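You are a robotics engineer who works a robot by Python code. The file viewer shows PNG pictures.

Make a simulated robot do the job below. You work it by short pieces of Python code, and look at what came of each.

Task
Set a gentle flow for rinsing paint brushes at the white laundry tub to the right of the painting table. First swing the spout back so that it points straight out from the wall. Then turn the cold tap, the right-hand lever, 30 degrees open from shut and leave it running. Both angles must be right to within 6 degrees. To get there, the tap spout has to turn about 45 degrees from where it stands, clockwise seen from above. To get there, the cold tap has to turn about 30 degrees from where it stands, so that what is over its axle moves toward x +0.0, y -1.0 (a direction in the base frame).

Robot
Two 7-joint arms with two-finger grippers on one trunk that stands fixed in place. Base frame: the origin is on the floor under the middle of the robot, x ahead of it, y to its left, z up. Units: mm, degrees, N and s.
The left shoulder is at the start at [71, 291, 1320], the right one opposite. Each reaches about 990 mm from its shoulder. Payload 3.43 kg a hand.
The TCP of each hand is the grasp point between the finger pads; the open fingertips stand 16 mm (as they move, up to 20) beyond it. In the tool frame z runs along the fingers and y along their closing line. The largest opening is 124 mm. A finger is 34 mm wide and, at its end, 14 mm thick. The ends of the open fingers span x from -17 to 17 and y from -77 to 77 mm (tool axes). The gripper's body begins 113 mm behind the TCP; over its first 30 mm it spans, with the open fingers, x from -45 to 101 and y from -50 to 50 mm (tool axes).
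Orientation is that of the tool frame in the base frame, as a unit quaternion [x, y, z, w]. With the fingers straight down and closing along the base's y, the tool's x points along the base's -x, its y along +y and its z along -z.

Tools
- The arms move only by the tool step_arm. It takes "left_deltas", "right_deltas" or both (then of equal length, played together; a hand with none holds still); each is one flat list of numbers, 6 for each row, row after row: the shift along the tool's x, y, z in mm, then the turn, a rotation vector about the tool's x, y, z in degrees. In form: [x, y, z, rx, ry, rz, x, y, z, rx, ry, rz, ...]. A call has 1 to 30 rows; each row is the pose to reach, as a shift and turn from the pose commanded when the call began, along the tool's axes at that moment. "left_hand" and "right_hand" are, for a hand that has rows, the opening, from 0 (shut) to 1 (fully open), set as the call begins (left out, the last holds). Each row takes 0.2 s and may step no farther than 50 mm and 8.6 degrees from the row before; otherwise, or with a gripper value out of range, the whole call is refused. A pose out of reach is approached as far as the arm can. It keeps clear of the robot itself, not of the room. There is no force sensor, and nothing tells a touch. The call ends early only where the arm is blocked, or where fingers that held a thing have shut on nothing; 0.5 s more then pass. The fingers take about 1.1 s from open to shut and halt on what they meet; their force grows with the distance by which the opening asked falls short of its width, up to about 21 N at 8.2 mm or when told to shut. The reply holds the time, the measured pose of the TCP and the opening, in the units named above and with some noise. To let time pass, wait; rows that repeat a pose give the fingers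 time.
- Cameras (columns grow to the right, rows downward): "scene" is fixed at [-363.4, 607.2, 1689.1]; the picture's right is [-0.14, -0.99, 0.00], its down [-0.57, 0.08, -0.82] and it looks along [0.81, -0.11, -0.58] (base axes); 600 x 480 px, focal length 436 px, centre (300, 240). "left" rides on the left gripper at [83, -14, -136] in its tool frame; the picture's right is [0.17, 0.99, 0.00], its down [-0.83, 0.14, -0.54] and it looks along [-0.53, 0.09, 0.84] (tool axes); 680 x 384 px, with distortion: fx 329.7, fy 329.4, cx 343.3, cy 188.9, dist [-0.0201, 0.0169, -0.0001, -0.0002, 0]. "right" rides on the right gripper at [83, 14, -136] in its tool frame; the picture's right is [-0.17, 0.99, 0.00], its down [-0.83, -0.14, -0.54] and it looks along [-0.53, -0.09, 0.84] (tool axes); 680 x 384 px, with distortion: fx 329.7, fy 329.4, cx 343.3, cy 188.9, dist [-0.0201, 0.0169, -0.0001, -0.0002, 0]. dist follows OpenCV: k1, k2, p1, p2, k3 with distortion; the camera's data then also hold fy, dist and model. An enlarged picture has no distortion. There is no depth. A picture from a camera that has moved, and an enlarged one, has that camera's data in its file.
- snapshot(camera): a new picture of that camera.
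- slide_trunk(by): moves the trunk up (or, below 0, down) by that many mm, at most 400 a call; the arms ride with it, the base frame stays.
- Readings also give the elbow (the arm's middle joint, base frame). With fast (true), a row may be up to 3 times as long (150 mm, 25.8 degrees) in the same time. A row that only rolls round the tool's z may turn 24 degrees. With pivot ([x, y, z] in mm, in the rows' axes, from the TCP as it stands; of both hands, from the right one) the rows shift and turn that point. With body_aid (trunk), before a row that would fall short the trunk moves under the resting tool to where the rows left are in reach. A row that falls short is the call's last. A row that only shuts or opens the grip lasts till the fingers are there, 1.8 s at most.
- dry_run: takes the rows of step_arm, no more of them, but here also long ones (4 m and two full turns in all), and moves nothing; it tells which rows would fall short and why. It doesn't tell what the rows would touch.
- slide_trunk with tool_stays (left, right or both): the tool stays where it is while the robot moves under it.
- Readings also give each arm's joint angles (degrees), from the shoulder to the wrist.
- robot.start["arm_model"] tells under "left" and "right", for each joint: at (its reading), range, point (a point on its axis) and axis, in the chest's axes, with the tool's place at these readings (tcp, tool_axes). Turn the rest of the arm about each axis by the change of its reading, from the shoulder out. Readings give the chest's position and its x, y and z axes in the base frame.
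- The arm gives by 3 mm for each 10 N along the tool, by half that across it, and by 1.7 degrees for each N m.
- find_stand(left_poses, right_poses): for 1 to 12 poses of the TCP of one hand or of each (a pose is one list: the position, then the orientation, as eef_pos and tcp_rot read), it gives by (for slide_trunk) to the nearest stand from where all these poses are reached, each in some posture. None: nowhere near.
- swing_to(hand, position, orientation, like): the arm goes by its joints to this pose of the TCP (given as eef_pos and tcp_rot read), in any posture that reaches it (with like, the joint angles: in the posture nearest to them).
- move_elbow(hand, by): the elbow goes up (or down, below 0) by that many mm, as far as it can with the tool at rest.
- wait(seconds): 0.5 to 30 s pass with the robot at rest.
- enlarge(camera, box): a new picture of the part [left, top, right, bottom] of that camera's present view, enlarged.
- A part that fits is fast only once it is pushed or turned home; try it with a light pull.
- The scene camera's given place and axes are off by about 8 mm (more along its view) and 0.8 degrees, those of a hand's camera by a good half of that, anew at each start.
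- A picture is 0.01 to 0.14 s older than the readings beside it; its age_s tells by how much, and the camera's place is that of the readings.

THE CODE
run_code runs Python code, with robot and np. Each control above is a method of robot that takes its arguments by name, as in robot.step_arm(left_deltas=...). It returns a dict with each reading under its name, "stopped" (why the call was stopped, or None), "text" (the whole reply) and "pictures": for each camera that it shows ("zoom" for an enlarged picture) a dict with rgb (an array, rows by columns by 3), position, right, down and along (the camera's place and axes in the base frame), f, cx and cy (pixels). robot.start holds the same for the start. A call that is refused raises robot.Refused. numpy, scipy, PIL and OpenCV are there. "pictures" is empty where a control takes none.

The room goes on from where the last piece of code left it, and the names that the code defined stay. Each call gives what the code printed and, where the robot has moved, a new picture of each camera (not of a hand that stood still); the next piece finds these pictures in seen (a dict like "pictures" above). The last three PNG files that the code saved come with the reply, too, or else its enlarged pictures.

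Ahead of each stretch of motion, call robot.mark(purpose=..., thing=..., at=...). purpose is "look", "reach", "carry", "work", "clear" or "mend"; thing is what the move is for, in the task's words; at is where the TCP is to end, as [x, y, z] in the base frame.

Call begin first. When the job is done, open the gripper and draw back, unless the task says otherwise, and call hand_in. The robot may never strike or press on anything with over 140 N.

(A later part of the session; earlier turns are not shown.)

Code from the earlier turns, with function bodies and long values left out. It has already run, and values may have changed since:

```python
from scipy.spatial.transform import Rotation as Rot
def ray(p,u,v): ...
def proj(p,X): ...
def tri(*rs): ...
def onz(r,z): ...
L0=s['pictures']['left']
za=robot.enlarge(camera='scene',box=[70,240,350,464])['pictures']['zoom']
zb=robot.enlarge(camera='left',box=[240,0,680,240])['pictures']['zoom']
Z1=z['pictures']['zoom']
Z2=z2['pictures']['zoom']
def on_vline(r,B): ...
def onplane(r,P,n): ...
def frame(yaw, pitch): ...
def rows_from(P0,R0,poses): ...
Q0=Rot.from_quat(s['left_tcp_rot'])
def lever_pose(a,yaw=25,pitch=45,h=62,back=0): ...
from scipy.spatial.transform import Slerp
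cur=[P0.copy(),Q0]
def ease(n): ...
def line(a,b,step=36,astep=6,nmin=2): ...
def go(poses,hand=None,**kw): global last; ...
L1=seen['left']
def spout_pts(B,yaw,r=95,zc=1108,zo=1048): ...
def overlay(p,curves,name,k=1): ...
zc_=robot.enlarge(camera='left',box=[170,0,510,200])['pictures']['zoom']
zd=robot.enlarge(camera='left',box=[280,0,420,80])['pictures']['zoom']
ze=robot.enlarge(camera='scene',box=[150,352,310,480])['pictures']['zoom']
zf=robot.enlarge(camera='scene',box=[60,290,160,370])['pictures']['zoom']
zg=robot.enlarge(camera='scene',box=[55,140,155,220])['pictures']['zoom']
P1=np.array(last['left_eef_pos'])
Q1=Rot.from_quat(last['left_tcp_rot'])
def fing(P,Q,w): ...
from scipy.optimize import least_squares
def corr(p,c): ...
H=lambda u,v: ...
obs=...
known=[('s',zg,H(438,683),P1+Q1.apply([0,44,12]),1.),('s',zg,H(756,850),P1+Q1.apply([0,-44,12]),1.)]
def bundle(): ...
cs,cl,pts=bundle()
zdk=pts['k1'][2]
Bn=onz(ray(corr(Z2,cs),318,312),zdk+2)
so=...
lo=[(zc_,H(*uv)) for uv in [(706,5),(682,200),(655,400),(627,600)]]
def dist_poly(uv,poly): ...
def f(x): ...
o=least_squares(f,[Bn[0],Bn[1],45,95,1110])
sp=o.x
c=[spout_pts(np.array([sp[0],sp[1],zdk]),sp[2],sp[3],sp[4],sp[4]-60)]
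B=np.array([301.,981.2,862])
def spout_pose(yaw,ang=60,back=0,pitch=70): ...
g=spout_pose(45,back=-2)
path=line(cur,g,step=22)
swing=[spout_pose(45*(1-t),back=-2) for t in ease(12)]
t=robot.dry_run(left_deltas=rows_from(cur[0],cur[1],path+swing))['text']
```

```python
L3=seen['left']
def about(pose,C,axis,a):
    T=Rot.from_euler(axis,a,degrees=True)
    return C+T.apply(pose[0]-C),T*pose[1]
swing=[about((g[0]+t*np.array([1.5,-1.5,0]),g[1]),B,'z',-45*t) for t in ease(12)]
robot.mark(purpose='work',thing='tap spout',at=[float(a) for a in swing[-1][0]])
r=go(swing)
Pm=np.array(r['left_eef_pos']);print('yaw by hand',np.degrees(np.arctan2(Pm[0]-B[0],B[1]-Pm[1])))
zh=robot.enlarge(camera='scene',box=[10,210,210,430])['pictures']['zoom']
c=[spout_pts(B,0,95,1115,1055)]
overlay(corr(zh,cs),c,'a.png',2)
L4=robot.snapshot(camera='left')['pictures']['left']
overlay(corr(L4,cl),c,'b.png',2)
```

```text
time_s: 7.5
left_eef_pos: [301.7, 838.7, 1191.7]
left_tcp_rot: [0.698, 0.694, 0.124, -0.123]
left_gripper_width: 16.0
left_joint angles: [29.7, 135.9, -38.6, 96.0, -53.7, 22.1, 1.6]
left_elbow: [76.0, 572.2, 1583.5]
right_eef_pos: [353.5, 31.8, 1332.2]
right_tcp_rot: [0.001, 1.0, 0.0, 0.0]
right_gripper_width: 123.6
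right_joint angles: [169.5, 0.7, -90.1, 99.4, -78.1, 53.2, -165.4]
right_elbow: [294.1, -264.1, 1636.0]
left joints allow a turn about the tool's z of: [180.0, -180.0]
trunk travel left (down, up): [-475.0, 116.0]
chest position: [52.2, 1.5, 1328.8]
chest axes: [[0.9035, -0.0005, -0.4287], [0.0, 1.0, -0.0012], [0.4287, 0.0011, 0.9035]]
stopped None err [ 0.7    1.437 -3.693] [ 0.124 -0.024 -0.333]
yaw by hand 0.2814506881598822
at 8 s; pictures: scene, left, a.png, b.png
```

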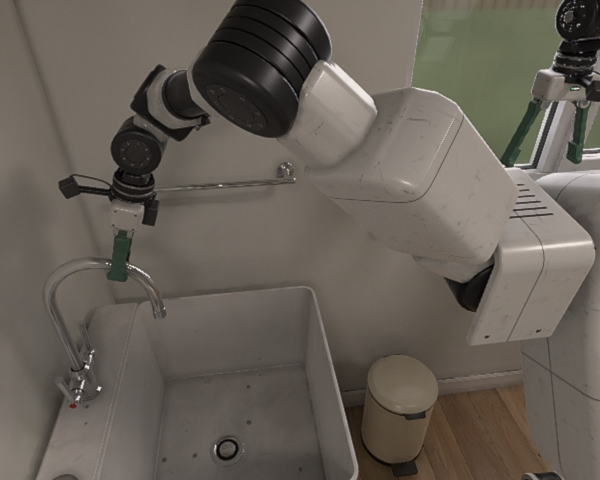

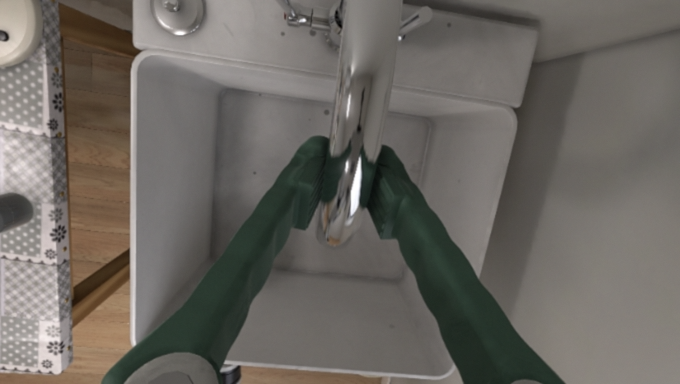

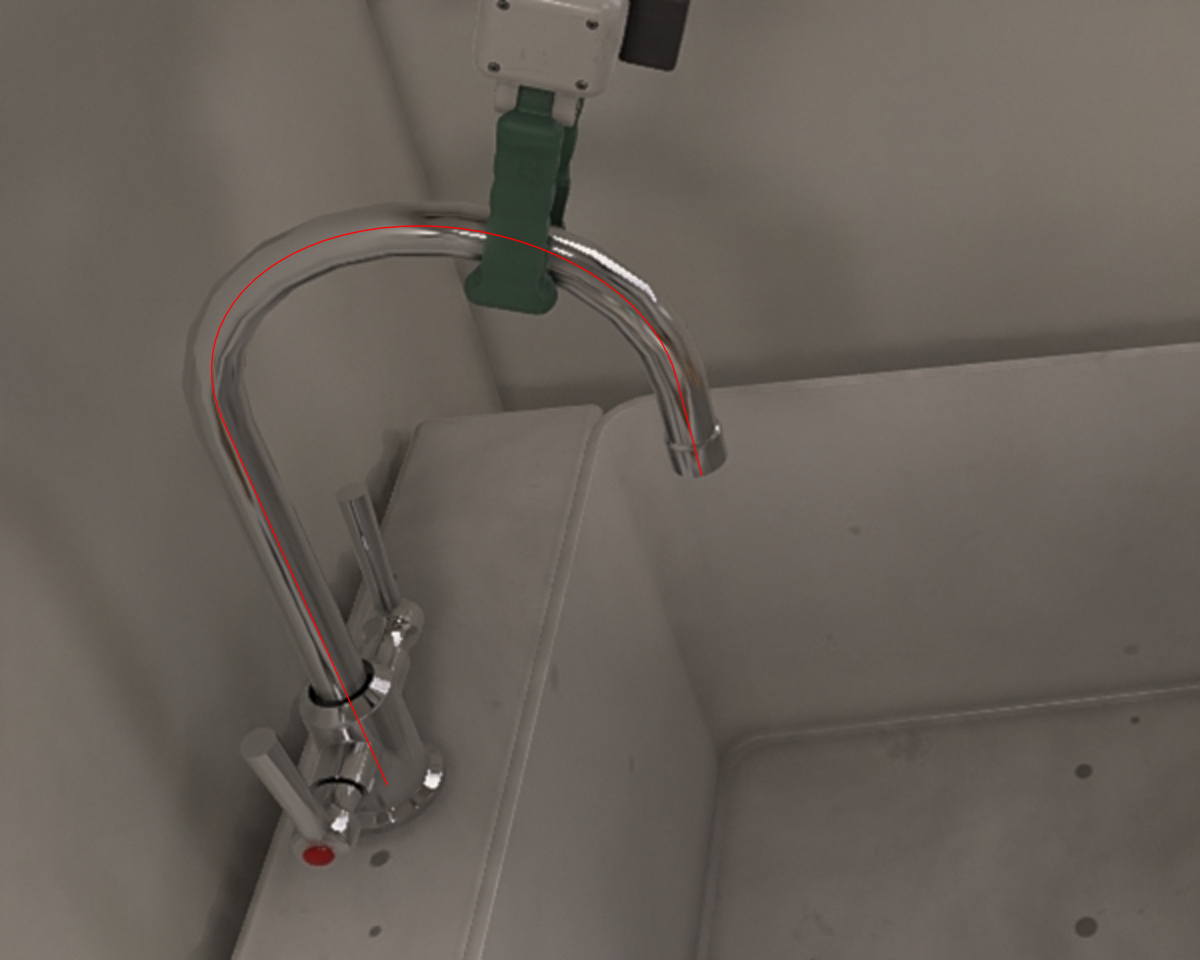

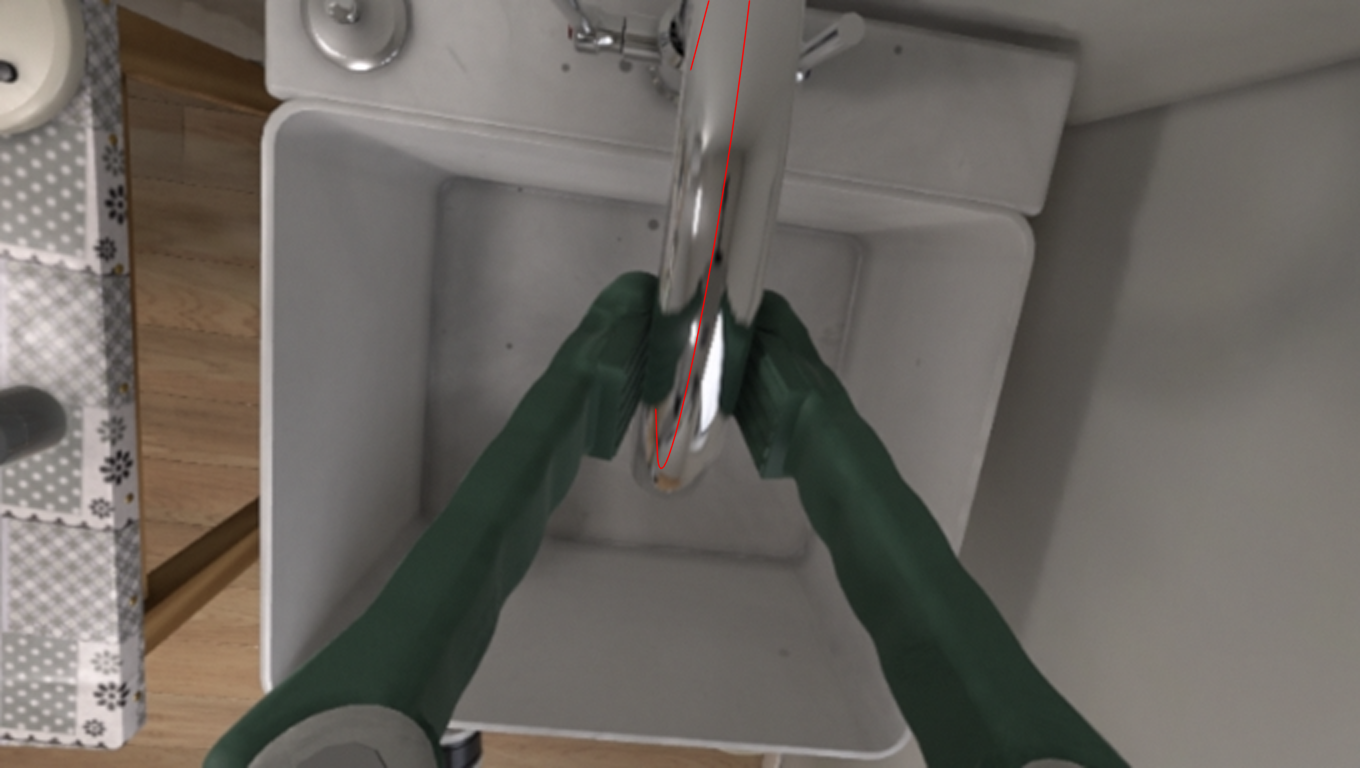

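```python
zi=robot.enlarge(camera='left',box=[260,0,460,113])['pictures']['zoom']
overlay(zi,[],'a.png',2)
AX=np.array([365.,981,908]);lean=6.5
def lever_pose(a,yaw=25,pitch=48,h=68,back=0):
    Ly=Rot.from_euler('y',lean,degrees=True)
    R=Ly*frame(yaw,pitch);P=AX+Ly.apply([0,0,h])-back*R.apply([0,0,1])
    return about((P,R),AX,'x',a)
def box(x,y,z,n=7):
    return np.array(np.meshgrid(np.linspace(*x,n),np.linspace(*y,n),np.linspace(*z,n))).reshape(3,-1).T
def hand_pts(w):
    f=[]
    for zz in np.linspace(-113,20,16):
        t=max(0,-zz-15)/98;yi=w/2*(1-t)+22*t;th=16+12*t
        for sg in (1,-1):f.append(box((-17,17),(sg*yi,sg*(yi+th)),(zz,zz),4))
    return np.vstack(f+[box((-45,101),(-50,50),(-143,-113)),box((-60,120),(-55,55),(-190,-143)),box((-55,55),(-55,55),(-290,-190))])
from scipy.spatial import cKDTree
SPT=cKDTree(spout_pts(B,0,95,1115,1055))
def clear(pose,w):
    X=pose[0]+pose[1].apply(hand_pts(w))
    return round(SPT.query(X)[0].min()-11,1),round(X[:,1].max()),round(X[:,2].min()),round(X[:,0].max())
for a in (0,10,20,30):print(a,lever_pose(a)[0],clear(lever_pose(a),50))
def bez(ctrl,t):
    c=np.array(ctrl)
    while len(c)>1:c=c[:-1]*(1-t)+c[1:]*t
    return c[0]
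zt=cur[1].apply([0,0,1]);prel=lever_pose(0,back=75)
up=[(cur[0]-zt*d,cur[1]) for d in (10,28)]
ctrl=[up[-1][0],cur[0]-zt*85,cur[0]-zt*70+[130,-10,0],lever_pose(0,back=230)[0],prel[0]]
sl=Slerp([0,1],Rot.concatenate([cur[1],prel[1]]))
tt=np.linspace(0,1,400);pp=np.array([bez(ctrl,t) for t in tt]);ss=np.r_[0,np.cumsum(np.linalg.norm(np.diff(pp,axis=0),axis=1))]
path=up+[(bez(ctrl,np.interp(e*ss[-1],ss,tt)),sl(min(1,e*1.1))) for e in ease(14)]
for p in path:print(p[0],clear(p,54))
print(robot.dry_run(left_deltas=rows_from(cur[0],cur[1],path+[lever_pose(0,back=35)]+[lever_pose(a) for a in range(0,33,8)]+[lever_pose(30,back=b) for b in (40,80,120)]))['text'])
```

```text
0 [372.698 981.    975.563] (np.float64(13.6), 1022, 945, 541)
10 [372.698 969.268 974.536] (np.float64(13.6), 1011, 948, 541)
20 [372.698 957.892 971.488] (np.float64(19.3), 999, 945, 541)
30 [372.698 947.219 966.511] (np.float64(26.8), 986, 939, 541)
[ 301.     833.843 1204.79 ] (np.float64(16.0), 898, 1180, 356)
[ 301.     827.686 1221.704] (np.float64(16.5), 892, 1197, 356)
[ 304.803  822.503 1235.127] (np.float64(20.3), 884, 1210, 365)
[ 319.906  817.36  1245.97 ] (np.float64(23.7), 876, 1220, 387)
[ 343.031  815.134 1247.261] (np.float64(26.4), 870, 1221, 419)
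[ 367.944  816.697 1238.623] (np.float64(26.4), 868, 1211, 453)
[ 390.467  822.151 1221.612] (np.float64(34.3), 869, 1193, 486)
[ 407.929  831.178 1198.548] (np.float64(49.0), 873, 1170, 514)
[ 419.26   843.057 1172.137] (np.float64(64.5), 881, 1143, 537)
[ 424.755  856.877 1144.8  ] (np.float64(75.7), 893, 1115, 554)
[ 425.46   871.745 1118.327] (np.float64(83.3), 910, 1088, 565)
[ 422.656  886.853 1093.912] (np.float64(85.6), 926, 1064, 573)
[ 417.615  901.466 1072.32 ] (np.float64(76.8), 942, 1042, 577)
[ 411.501  914.892 1054.035] (np.float64(71.6), 957, 1024, 579)
[ 405.354  926.46  1039.367] (np.float64(62.7), 968, 1009, 574)
[ 400.08   935.517 1028.54 ] (np.float64(52.6), 977, 998, 568)
every row is in reach
at 8 s; pictures: scene, a.png
```

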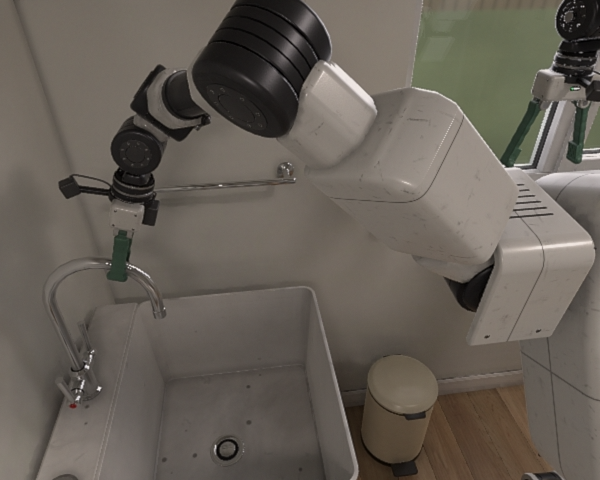

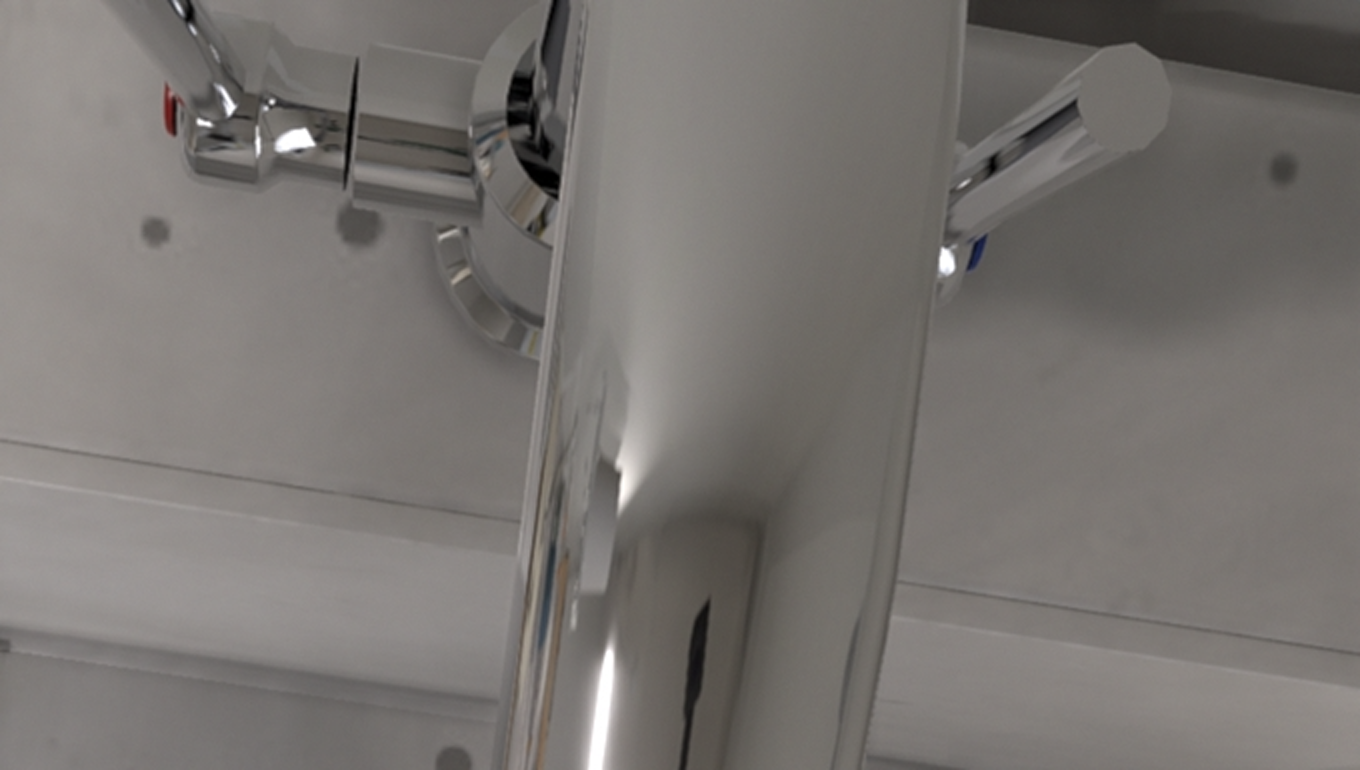

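```python
obs['ctip'].append(('l',zi,H(1124,98),.6))
obs['k1'].append(('l',zi,H(1283,169),.6))
obs['k2'].append(('l',zi,H(360,225),.6))
obs['hcap']=[('s',Z2,(236,404),.3),('l',zi,H(170,109),.6)]
obs['k3']=[('s',zh,H(375,931),.4),('l',zi,H(155,232),.6)]
cs,cl,pts=bundle()
def lever_pose(a,yaw=29,pitch=48,h=68,back=0):
    Ly=Rot.from_euler('y',lean,degrees=True)
    R=Ly*frame(yaw,pitch);P=AX+Ly.apply([0,0,h])-back*R.apply([0,0,1])
    return about((P,R),AX,'x',a)
print([clear(lever_pose(a),54) for a in (0,15,30)])
prel=lever_pose(0,back=70)
ctrl=[up[-1][0],cur[0]-zt*90,cur[0]-zt*70+[130,-10,0],lever_pose(0,back=220)[0],prel[0]]
sl=Slerp([0,1],Rot.concatenate([cur[1],prel[1]]))
pp=np.array([bez(ctrl,t) for t in tt]);ss=np.r_[0,np.cumsum(np.linalg.norm(np.diff(pp,axis=0),axis=1))]
path=up+[(bez(ctrl,np.interp(e*ss[-1],ss,tt)),sl(min(1,e*1.1))) for e in ease(14)]
mc=min(clear(p,54)[0] for p in path)
t=robot.dry_run(left_deltas=rows_from(cur[0],cur[1],path+[lever_pose(0,back=35)]+[lever_pose(a) for a in range(0,33,8)]+[lever_pose(30,back=b) for b in (40,80,120)]))['text'];print(t,mc)
if 'every row' in t and mc>12:
    robot.mark(purpose='clear',thing='tap spout',at=[float(a) for a in cur[0]])
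    r=go([tuple(cur)],hand=0.44)
    robot.mark(purpose='reach',thing='cold tap',at=[float(a) for a in lever_pose(0)[0]])
    r=go(path)
```

```text
cost 11.36415712853312 [ 7.558 -2.999 12.115  0.22  -0.307  0.124] [ 1.819  0.872  2.792 -0.101  0.003  0.532]
d1 [491.227 647.003 555.066]
d2 [528.133 608.658 555.976]
d3 [371.796 824.468 553.843]
d4 [296.333 795.6   554.882]
d5 [295.571 874.471 554.629]
d6 [258.032 852.228 554.336]
d7 [221.061 524.003 555.271]
k1 [ 445.716 1015.681  861.75 ]
k2 [260.027 976.4   861.6  ]
ctip [376.989 982.504 994.891]
hcap [227.621 980.456 912.668]
k3 [220.002 968.991 861.023]
[(np.float64(10.9), 1025, 945, 554), (np.float64(16.6), 1007, 947, 554), (np.float64(28.7), 988, 938, 554)]
left hand would fall short: row 22 (row 22: joint 1 at its end (1 is at the shoulder); short by 5.0 mm and 4.0 degrees; another posture of the arm reaches the last pose; with body_aid the robot looks for a place from which the rows are in reach) 16.0
at 8 s; pictures: scene
```

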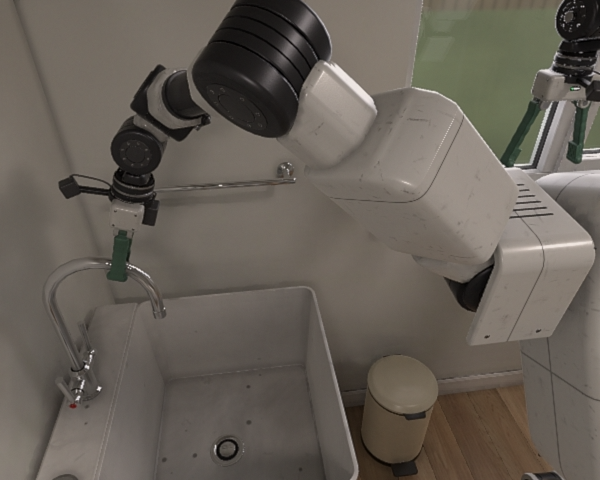

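```python
AX=np.array([366.,981.5,910])
def mkpath(yaw,pitch):
    prel=lever_pose(0,yaw,pitch,back=70)
    ctrl=[up[-1][0],cur[0]-zt*90,cur[0]-zt*70+[130,-10,0],lever_pose(0,yaw,pitch,back=220)[0],prel[0]]
    sl=Slerp([0,1],Rot.concatenate([cur[1],prel[1]]))
    pp=np.array([bez(ctrl,t) for t in tt]);ss=np.r_[0,np.cumsum(np.linalg.norm(np.diff(pp,axis=0),axis=1))]
    return up+[(bez(ctrl,np.interp(e*ss[-1],ss,tt)),sl(min(1,e*1.1))) for e in ease(14)]
for yaw,pitch in [(10,40),(10,48),(16,42),(16,48),(20,45),(20,52),(24,48)]:
    path=mkpath(yaw,pitch)
    t=robot.dry_run(left_deltas=rows_from(cur[0],cur[1],path+[lever_pose(0,yaw,pitch,back=35)]+[lever_pose(a,yaw,pitch) for a in range(0,41,8)]+[lever_pose(30,yaw,pitch,back=b) for b in (40,80,120)]))['text']
    print(yaw,pitch,[float(clear(lever_pose(a,yaw,pitch),50)[0]) for a in (0,15,30)],clear(lever_pose(30,yaw,pitch,back=100),50)[0],min(clear(p,54)[0] for p in path),t[:130])
```

```text
10 40 [18.0, 17.3, 23.4] 63.8 16.0 left hand would fall short: row 22, 23, 24 (row 22: joint 1 at its end (1 is at the shoulder); short by 4.0 mm and 3.0 degrees; an
10 48 [18.4, 16.7, 22.3] 52.6 16.0 left hand would fall short: row 23 (row 23: joint 1 at its end (1 is at the shoulder); short by 4.0 mm and 3.0 degrees; another po
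16 42 [17.7, 15.8, 24.5] 71.4 16.0 left hand would fall short: row 22, 23, 24 (row 22: joint 1 at its end (1 is at the shoulder); short by 4.0 mm and 4.0 degrees; an
16 48 [17.3, 15.4, 23.8] 62.7 16.0 left hand would fall short: row 23 (row 23: joint 1 at its end (1 is at the shoulder); short by 6.0 mm and 5.0 degrees; another po
20 45 [16.5, 15.5, 25.6] 74.0 16.0 left hand would fall short: row 22, 23, 24 (row 22: joint 1 at its end (1 is at the shoulder); short by 3.0 mm and 2.0 degrees; an
20 52 [16.5, 15.4, 24.6] 61.0 16.0 every row is in reach
24 48 [14.8, 16.0, 26.9] 73.9 16.0 left hand would fall short: row 23, 24 (row 23: joint 1 at its end (1 is at the shoulder); short by 10.0 mm and 9.0 degrees; anoth
at 8 s; pictures: scene
```

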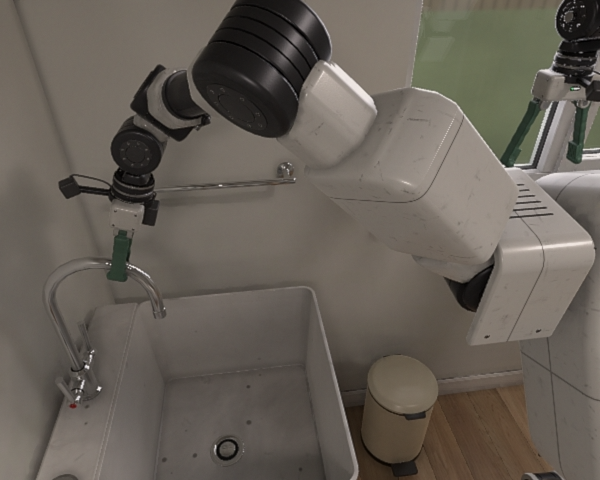

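```python
def flat(r):
    o,d=r;d=np.array([d[0],d[1],0]);return np.array([o[0],o[1],0]),d/np.linalg.norm(d)
W=tri(flat(ray(corr(zf,cs),*H(640,95))),flat(ray(corr(L4,cl),610,46)),flat(ray(corr(L1,cl),610,270)),flat(ray(corr(L0,cl),605,287)))
print('wall corner',W)
YAW,PIT=20,52
path=mkpath(YAW,PIT);cc=clear(lever_pose(0,YAW,PIT),50);print(cc)
if W[0][1]>cc[1]+10:
    robot.mark(purpose='clear',thing='tap spout',at=[float(a) for a in cur[0]])
    r=go([tuple(cur)],hand=0.41)
    robot.mark(purpose='reach',thing='cold tap',at=[float(a) for a in lever_pose(0,YAW,PIT)[0]])
    r=go(path)
```

```text
wall corner (array([ 742.171, 1048.177,    0.   ]), [0.8570595135393546, 0.18001058465665665, 0.726208298270393, 0.05699188601283822])
(np.float64(16.5), 1020, 947, 522)
time_s: 8.6
left_eef_pos: [302.1, 836.5, 1195.0]
left_tcp_rot: [0.698, 0.694, 0.124, -0.123]
left_gripper_width: 51.0
left_joint angles: [29.8, 136.2, -38.6, 96.2, -53.8, 22.4, 1.7]
left_elbow: [72.8, 572.1, 1583.7]
right_eef_pos: [353.1, 30.4, 1331.5]
right_tcp_rot: [0.001, 1.0, 0.001, 0.0]
right_gripper_width: 123.6
right_joint angles: [169.5, 0.7, -90.1, 99.4, -78.1, 53.2, -165.4]
right_elbow: [296.8, -263.7, 1633.1]
left joints allow a turn about the tool's z of: [180.0, -180.0]
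trunk travel left (down, up): [-475.0, 116.0]
chest position: [52.8, -1.2, 1330.0]
chest axes: [[0.9036, 0.0, -0.4284], [0.0, 1.0, 0.0001], [0.4284, -0.0001, 0.9036]]
stopped None err [ 1.1   -0.763 -0.393] [ 0.124 -0.024 -0.333]
time_s: 12.3
left_eef_pos: [396.1, 939.8, 1032.1]
left_tcp_rot: [0.553, 0.758, 0.156, -0.309]
left_gripper_width: 51.0
left_joint angles: [-36.2, 130.4, -6.9, 58.0, -54.6, 17.3, 23.8]
left_elbow: [301.1, 585.3, 1410.9]
right_eef_pos: [353.3, 30.3, 1331.6]
right_tcp_rot: [0.001, 1.0, 0.001, 0.001]
right_gripper_width: 123.6
right_joint angles: [169.7, 0.7, -90.1, 99.3, -78.2, 53.3, -165.6]
right_elbow: [295.7, -264.7, 1632.7]
left joints allow a turn about the tool's z of: [230.0, -170.0]
trunk travel left (down, up): [-475.0, 116.0]
chest position: [52.9, -0.3, 1329.2]
chest axes: [[0.9029, 0.0001, -0.4298], [0.0, 1.0, 0.0002], [0.4298, -0.0002, 0.9029]]
stopped None err [ 1.513 -1.203  1.4  ] [-0.079 -0.098 -0.125]
at 12 s; pictures: scene, left
```

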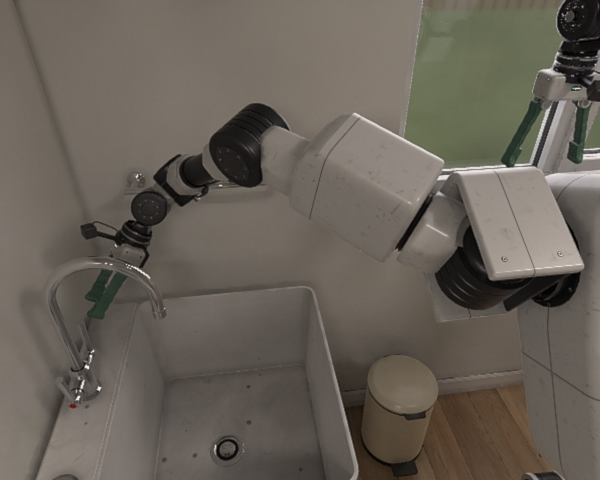

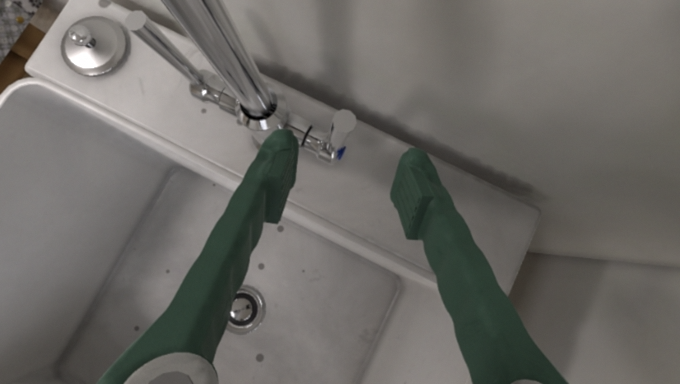

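```python
L5=seen['left']
zj=robot.enlarge(camera='left',box=[270,95,400,168])['pictures']['zoom']
zk=robot.enlarge(camera='left',box=[100,0,340,136])['pictures']['zoom']
zl=robot.enlarge(camera='scene',box=[40,270,165,370])['pictures']['zoom']
P5=np.array(last['left_eef_pos']);Q5=Rot.from_quat(last['left_tcp_rot'])
lev=np.array([pts['hcap'],AX,pts['ctip']])
overlay(corr(zj,cl),[lev],'a.png',2);overlay(corr(zk,cl),[lev],'b.png',2);overlay(corr(zl,cs),[lev]+fing(P5,Q5,51),'c.png',2)
```

```text
at 12 s; pictures: a.png, b.png, c.png
```

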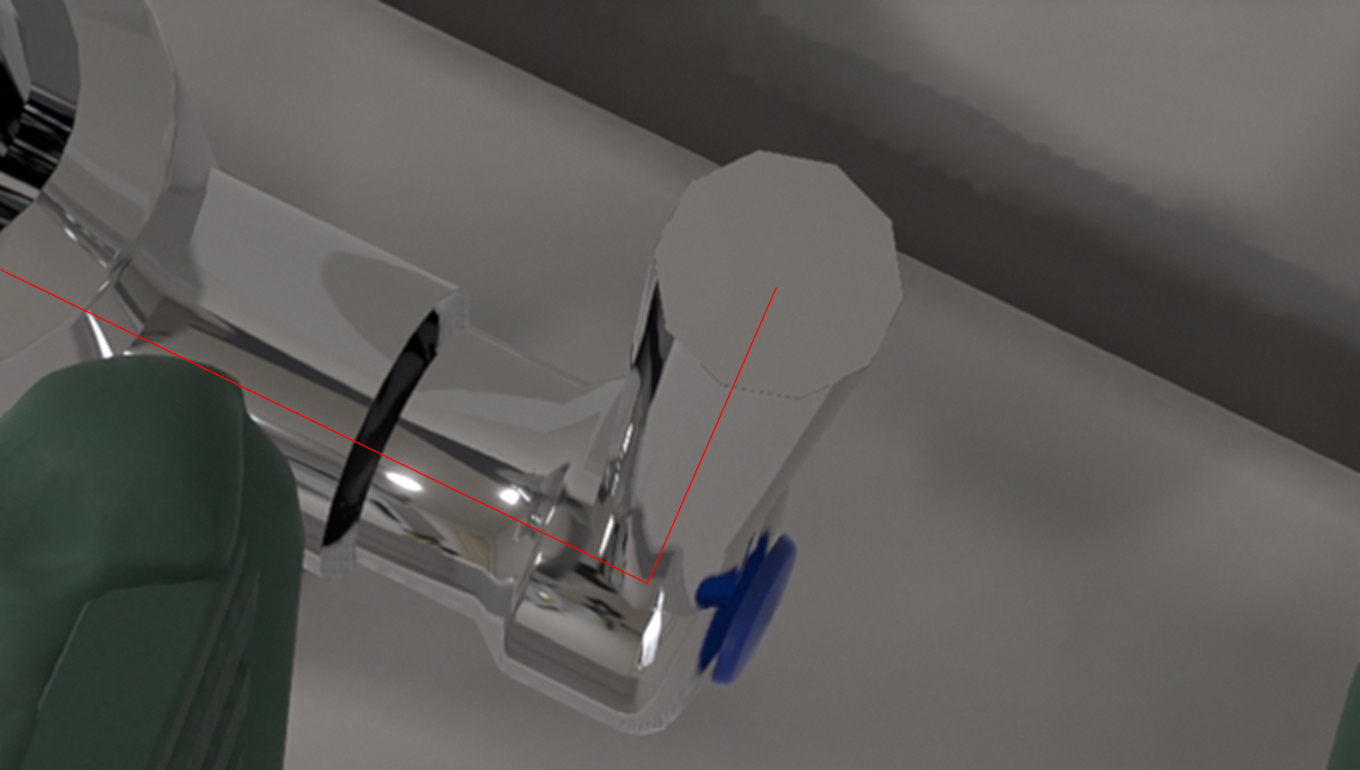

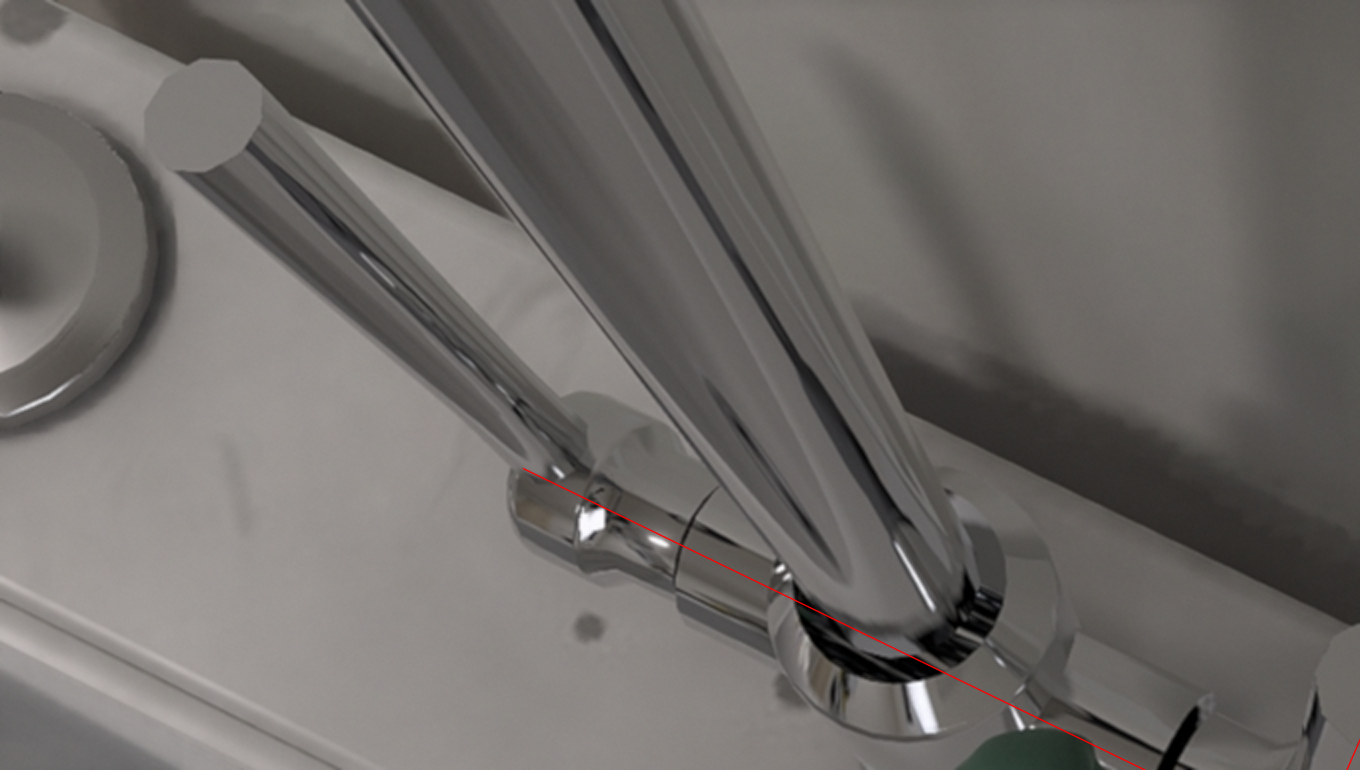

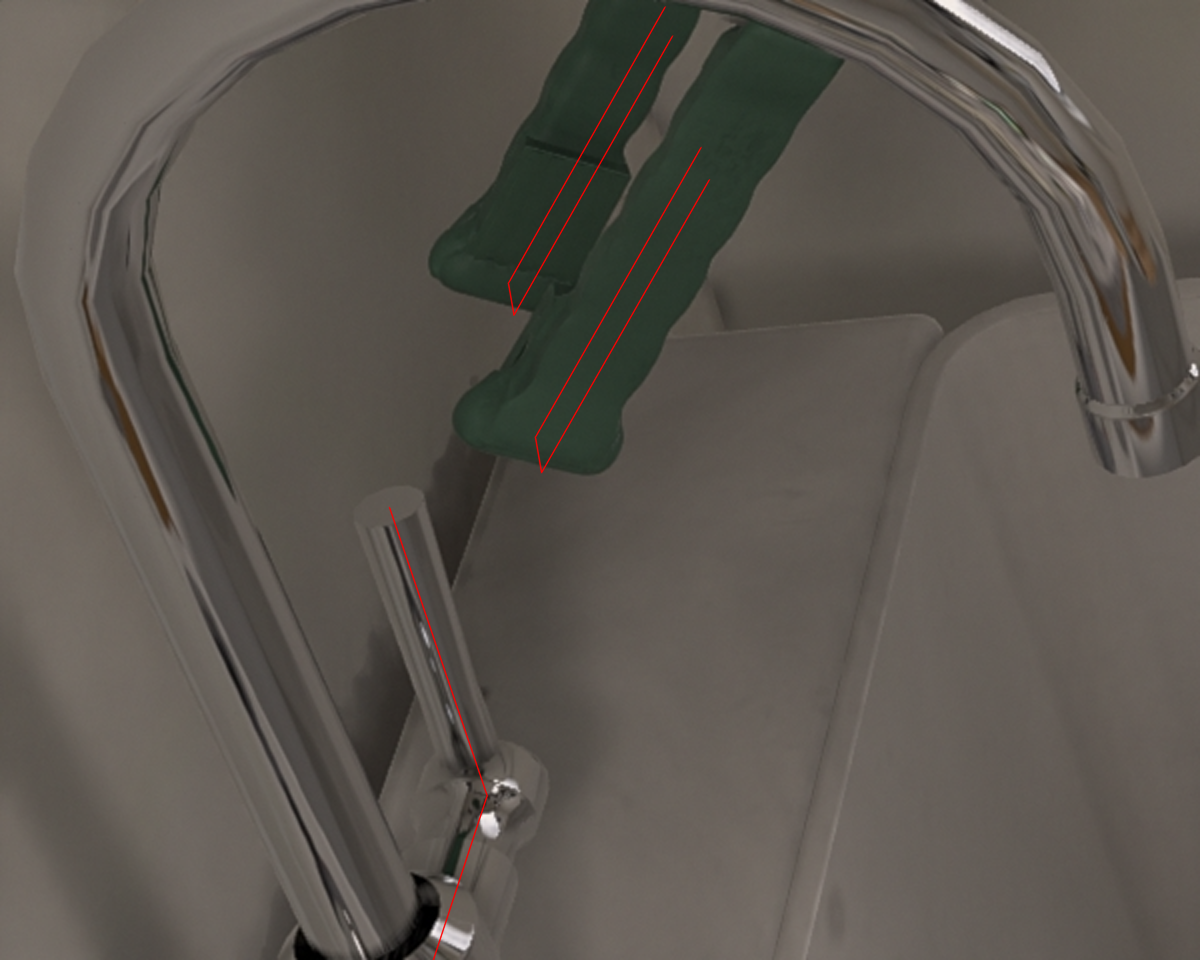

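```python
obs['ctip'].append(('l',zj,H(779,274),.5))
obs['htip']=[('s',Z2,(162,267),.3),('l',zk,H(204,115),.6)]
obs['k3'].append(('l',zk,H(589,627),.6))
obs['ccap']=[('l',zj,H(752,608),.6),('l',zd,H(856,605),1.)]
cs,cl,pts=bundle()
cc=onz(ray(corr(zj,cl),*H(752,608)),pts['hcap'][2]);print('cold cap',cc)
root=onz(ray(corr(zj,cl),*H(640,555)),pts['hcap'][2]);print('root',root)
AX=root.copy();AX[1]=(root[1]+pts['ctip'][1])/2
v=pts['ctip']-AX;lean=float(np.degrees(np.arctan2(v[0],v[2])));print(AX,v,lean)
gl=lever_pose(0,YAW,PIT,h=66)
path=line(cur,gl,step=18)
turn=[about(gl,AX,'x',30*t) for t in ease(10)]
t=robot.dry_run(left_deltas=rows_from(cur[0],cur[1],path+turn+[about(gl,AX,'x',35)]))['text'];print(t,gl[0],clear(gl,51))
if 'every row' in t and clear(gl,51)[0]>10 and abs(lean-7)<3:
    robot.mark(purpose='reach',thing='cold tap',at=[float(a) for a in gl[0]])
    r=go(path)
    if r['stopped'] is None:
        r=go([gl],hand=0.0)
    zl=robot.enlarge(camera='scene',box=[40,290,165,390])['pictures']['zoom']
    zm=robot.enlarge(camera='left',box=[230,90,470,226])['pictures']['zoom']
    lev=np.array([pts['hcap'],AX,pts['ctip']])
    overlay(corr(zl,cs),[lev],'a.png',2);overlay(corr(zm,cl),[lev],'b.png',2)
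```

```text
cost 12.084106215080242 [ 7.337 -3.06  10.462  0.201 -0.259  0.195] [1.332 1.86  1.99  0.006 0.016 0.56 ]
d1 [490.455 646.924 554.851]
d2 [527.38  608.467 555.726]
d3 [370.914 824.618 554.158]
d4 [295.398 795.852 555.208]
d5 [294.677 874.748 555.119]
d6 [257.091 852.537 554.825]
d7 [219.885 524.153 555.141]
k1 [ 445.475 1015.825  862.248]
k2 [259.522 976.634 862.091]
ctip [376.724 982.517 995.375]
hcap [227.135 980.721 913.121]
k3 [219.795 969.603 860.742]
htip [226.81  982.71  995.319]
ccap [373.842 984.474 903.397]
cold cap [374.924 982.3   913.121]
root [364.652 982.177 913.121]
[364.652 982.347 913.121] [12.072  0.17  82.254] 8.349420544587023
every row is in reach [374.236 982.347 978.421] (np.float64(16.6), 1021, 947, 529)
time_s: 13.4
left_eef_pos: [375.5, 980.4, 979.6]
left_tcp_rot: [0.553, 0.753, 0.149, -0.322]
left_gripper_width: 51.0
left_joint angles: [-51.5, 128.6, -4.5, 45.5, -48.0, 23.0, 23.7]
left_elbow: [312.0, 591.4, 1341.3]
right_eef_pos: [353.9, 28.3, 1332.4]
right_tcp_rot: [0.001, 1.0, 0.001, 0.001]
right_gripper_width: 123.6
right_joint angles: [169.7, 0.7, -90.1, 99.3, -78.2, 53.3, -165.5]
right_elbow: [296.2, -264.4, 1632.6]
left joints allow a turn about the tool's z of: [260.0, -180.0]
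trunk travel left (down, up): [-475.0, 116.0]
chest position: [52.6, -1.4, 1328.7]
chest axes: [[0.9029, -0.0002, -0.4299], [0.0001, 1.0, -0.0004], [0.4299, 0.0004, 0.9029]]
stopped None err [ 1.264 -1.947  1.179] [ 0.226 -0.197  0.036]
time_s: 14.1
left_eef_pos: [373.6, 980.4, 977.0]
left_tcp_rot: [0.554, 0.754, 0.148, -0.321]
left_gripper_width: 13.3
left_joint angles: [-51.8, 128.6, -4.4, 45.4, -47.9, 23.1, 23.8]
left_elbow: [312.7, 592.8, 1339.8]
right_eef_pos: [353.4, 29.0, 1332.1]
right_tcp_rot: [0.001, 1.0, 0.001, 0.001]
right_gripper_width: 123.6
right_joint angles: [169.7, 0.7, -90.1, 99.3, -78.2, 53.3, -165.6]
right_elbow: [298.0, -263.5, 1633.9]
left joints allow a turn about the tool's z of: [260.0, -180.0]
trunk travel left (down, up): [-475.0, 116.0]
chest position: [52.5, -0.8, 1327.6]
chest axes: [[0.9033, 0.0, -0.4291], [0.0, 1.0, 0.0], [0.4291, 0.0, 0.9033]]
stopped None err [-0.636 -1.947 -1.421] [ 0.022 -0.24   0.033]
at 14 s; pictures: scene, left, a.png, b.png
```

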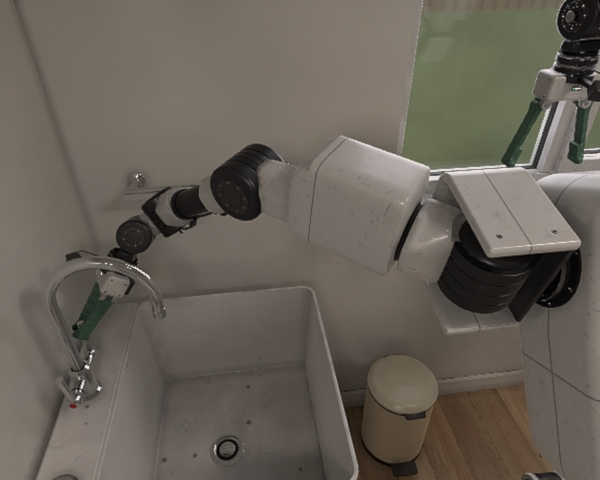

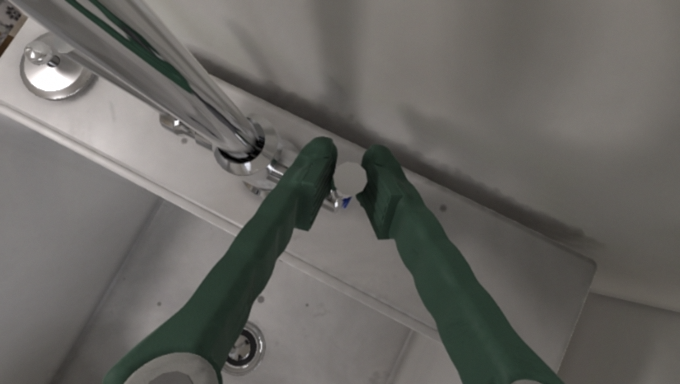

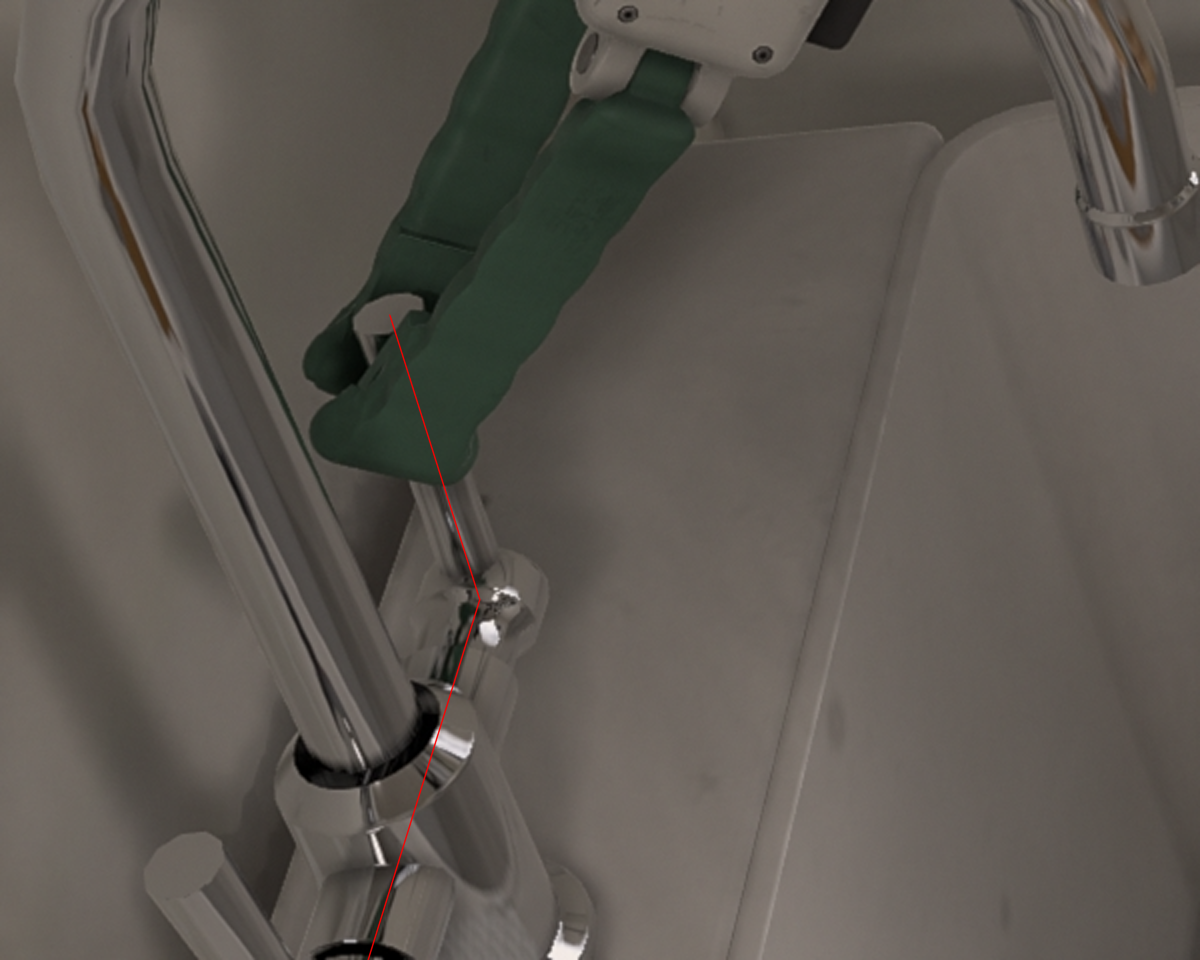

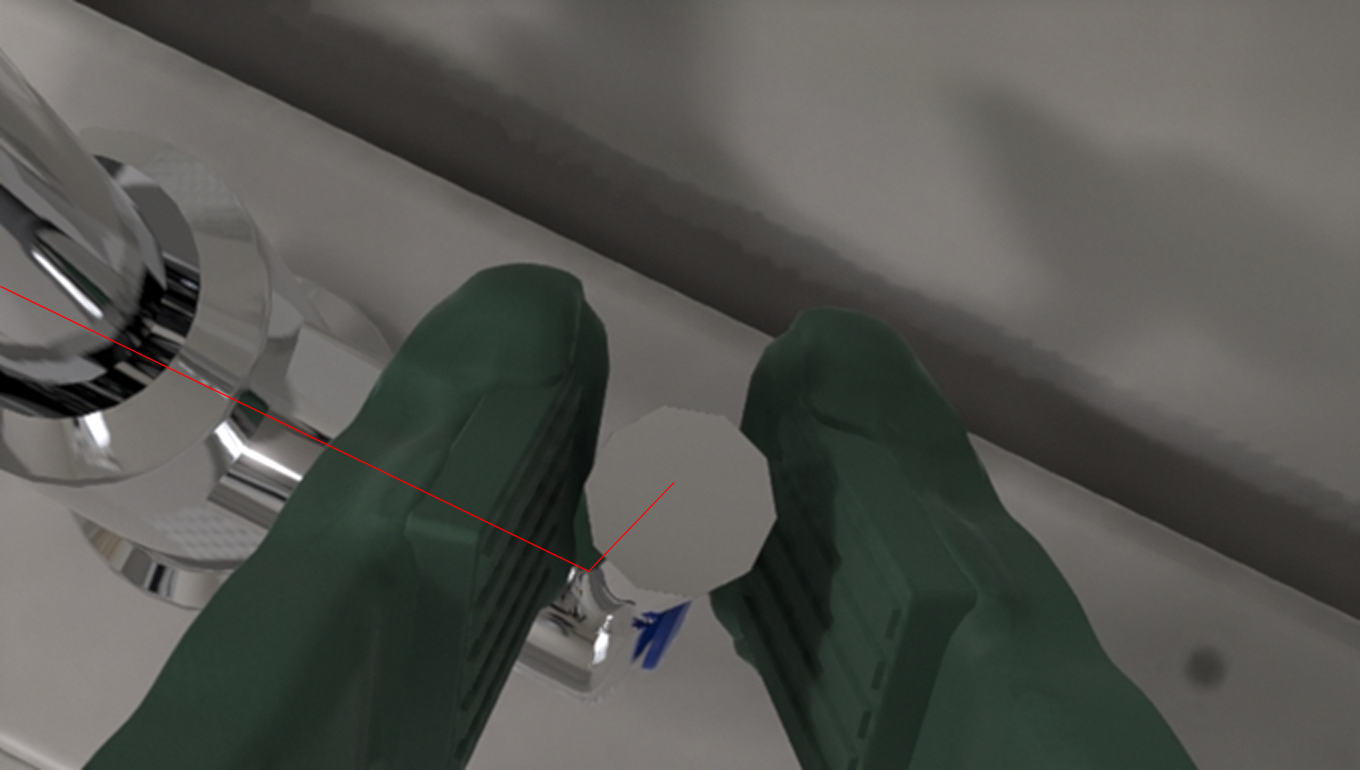

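```python
turn=[about((gl[0]+t*np.array([0,-1.,-0.5]),gl[1]),AX,'x',30*t) for t in ease(10)]
t=robot.dry_run(left_deltas=rows_from(cur[0],cur[1],turn))['text'];print(t)
def levers(angs):
    return [np.array([AX,about((pts['ctip'],Q0),AX,'x',a)[0]]) for a in angs]
if 'every row' in t:
    robot.mark(purpose='work',thing='cold tap',at=[float(a) for a in turn[-1][0]])
    r=go(turn)
    zn=robot.enlarge(camera='scene',box=[50,290,175,390])['pictures']['zoom']
    zo=robot.enlarge(camera='left',box=[230,90,470,226])['pictures']['zoom']
    overlay(corr(zn,cs),levers([24,30,36]),'a.png',2);overlay(corr(zo,cl),levers([24,30,36]),'b.png',2)
```

```text
every row is in reach
time_s: 16.5
left_eef_pos: [373.6, 950.9, 971.3]
left_tcp_rot: [0.454, 0.687, 0.34, -0.455]
left_gripper_width: 12.7
left_joint angles: [-60.6, 135.3, 2.0, 59.7, -62.8, -9.9, 52.1]
left_elbow: [346.0, 559.7, 1308.5]
right_eef_pos: [353.8, 29.4, 1331.9]
right_tcp_rot: [0.001, 1.0, 0.0, 0.001]
right_gripper_width: 123.6
right_joint angles: [169.6, 0.7, -90.1, 99.3, -78.2, 53.3, -165.5]
right_elbow: [295.1, -266.4, 1634.2]
left joints allow a turn about the tool's z of: [240.0, -130.0]
trunk travel left (down, up): [-475.0, 116.0]
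chest position: [52.8, -0.3, 1328.0]
chest axes: [[0.9034, -0.0002, -0.4288], [0.0, 1.0, -0.0004], [0.4288, 0.0003, 0.9034]]
stopped None err [-0.636  1.819  2.56 ] [ 0.266  0.033 -0.44 ]
at 17 s; pictures: scene, left, a.png, b.png
```

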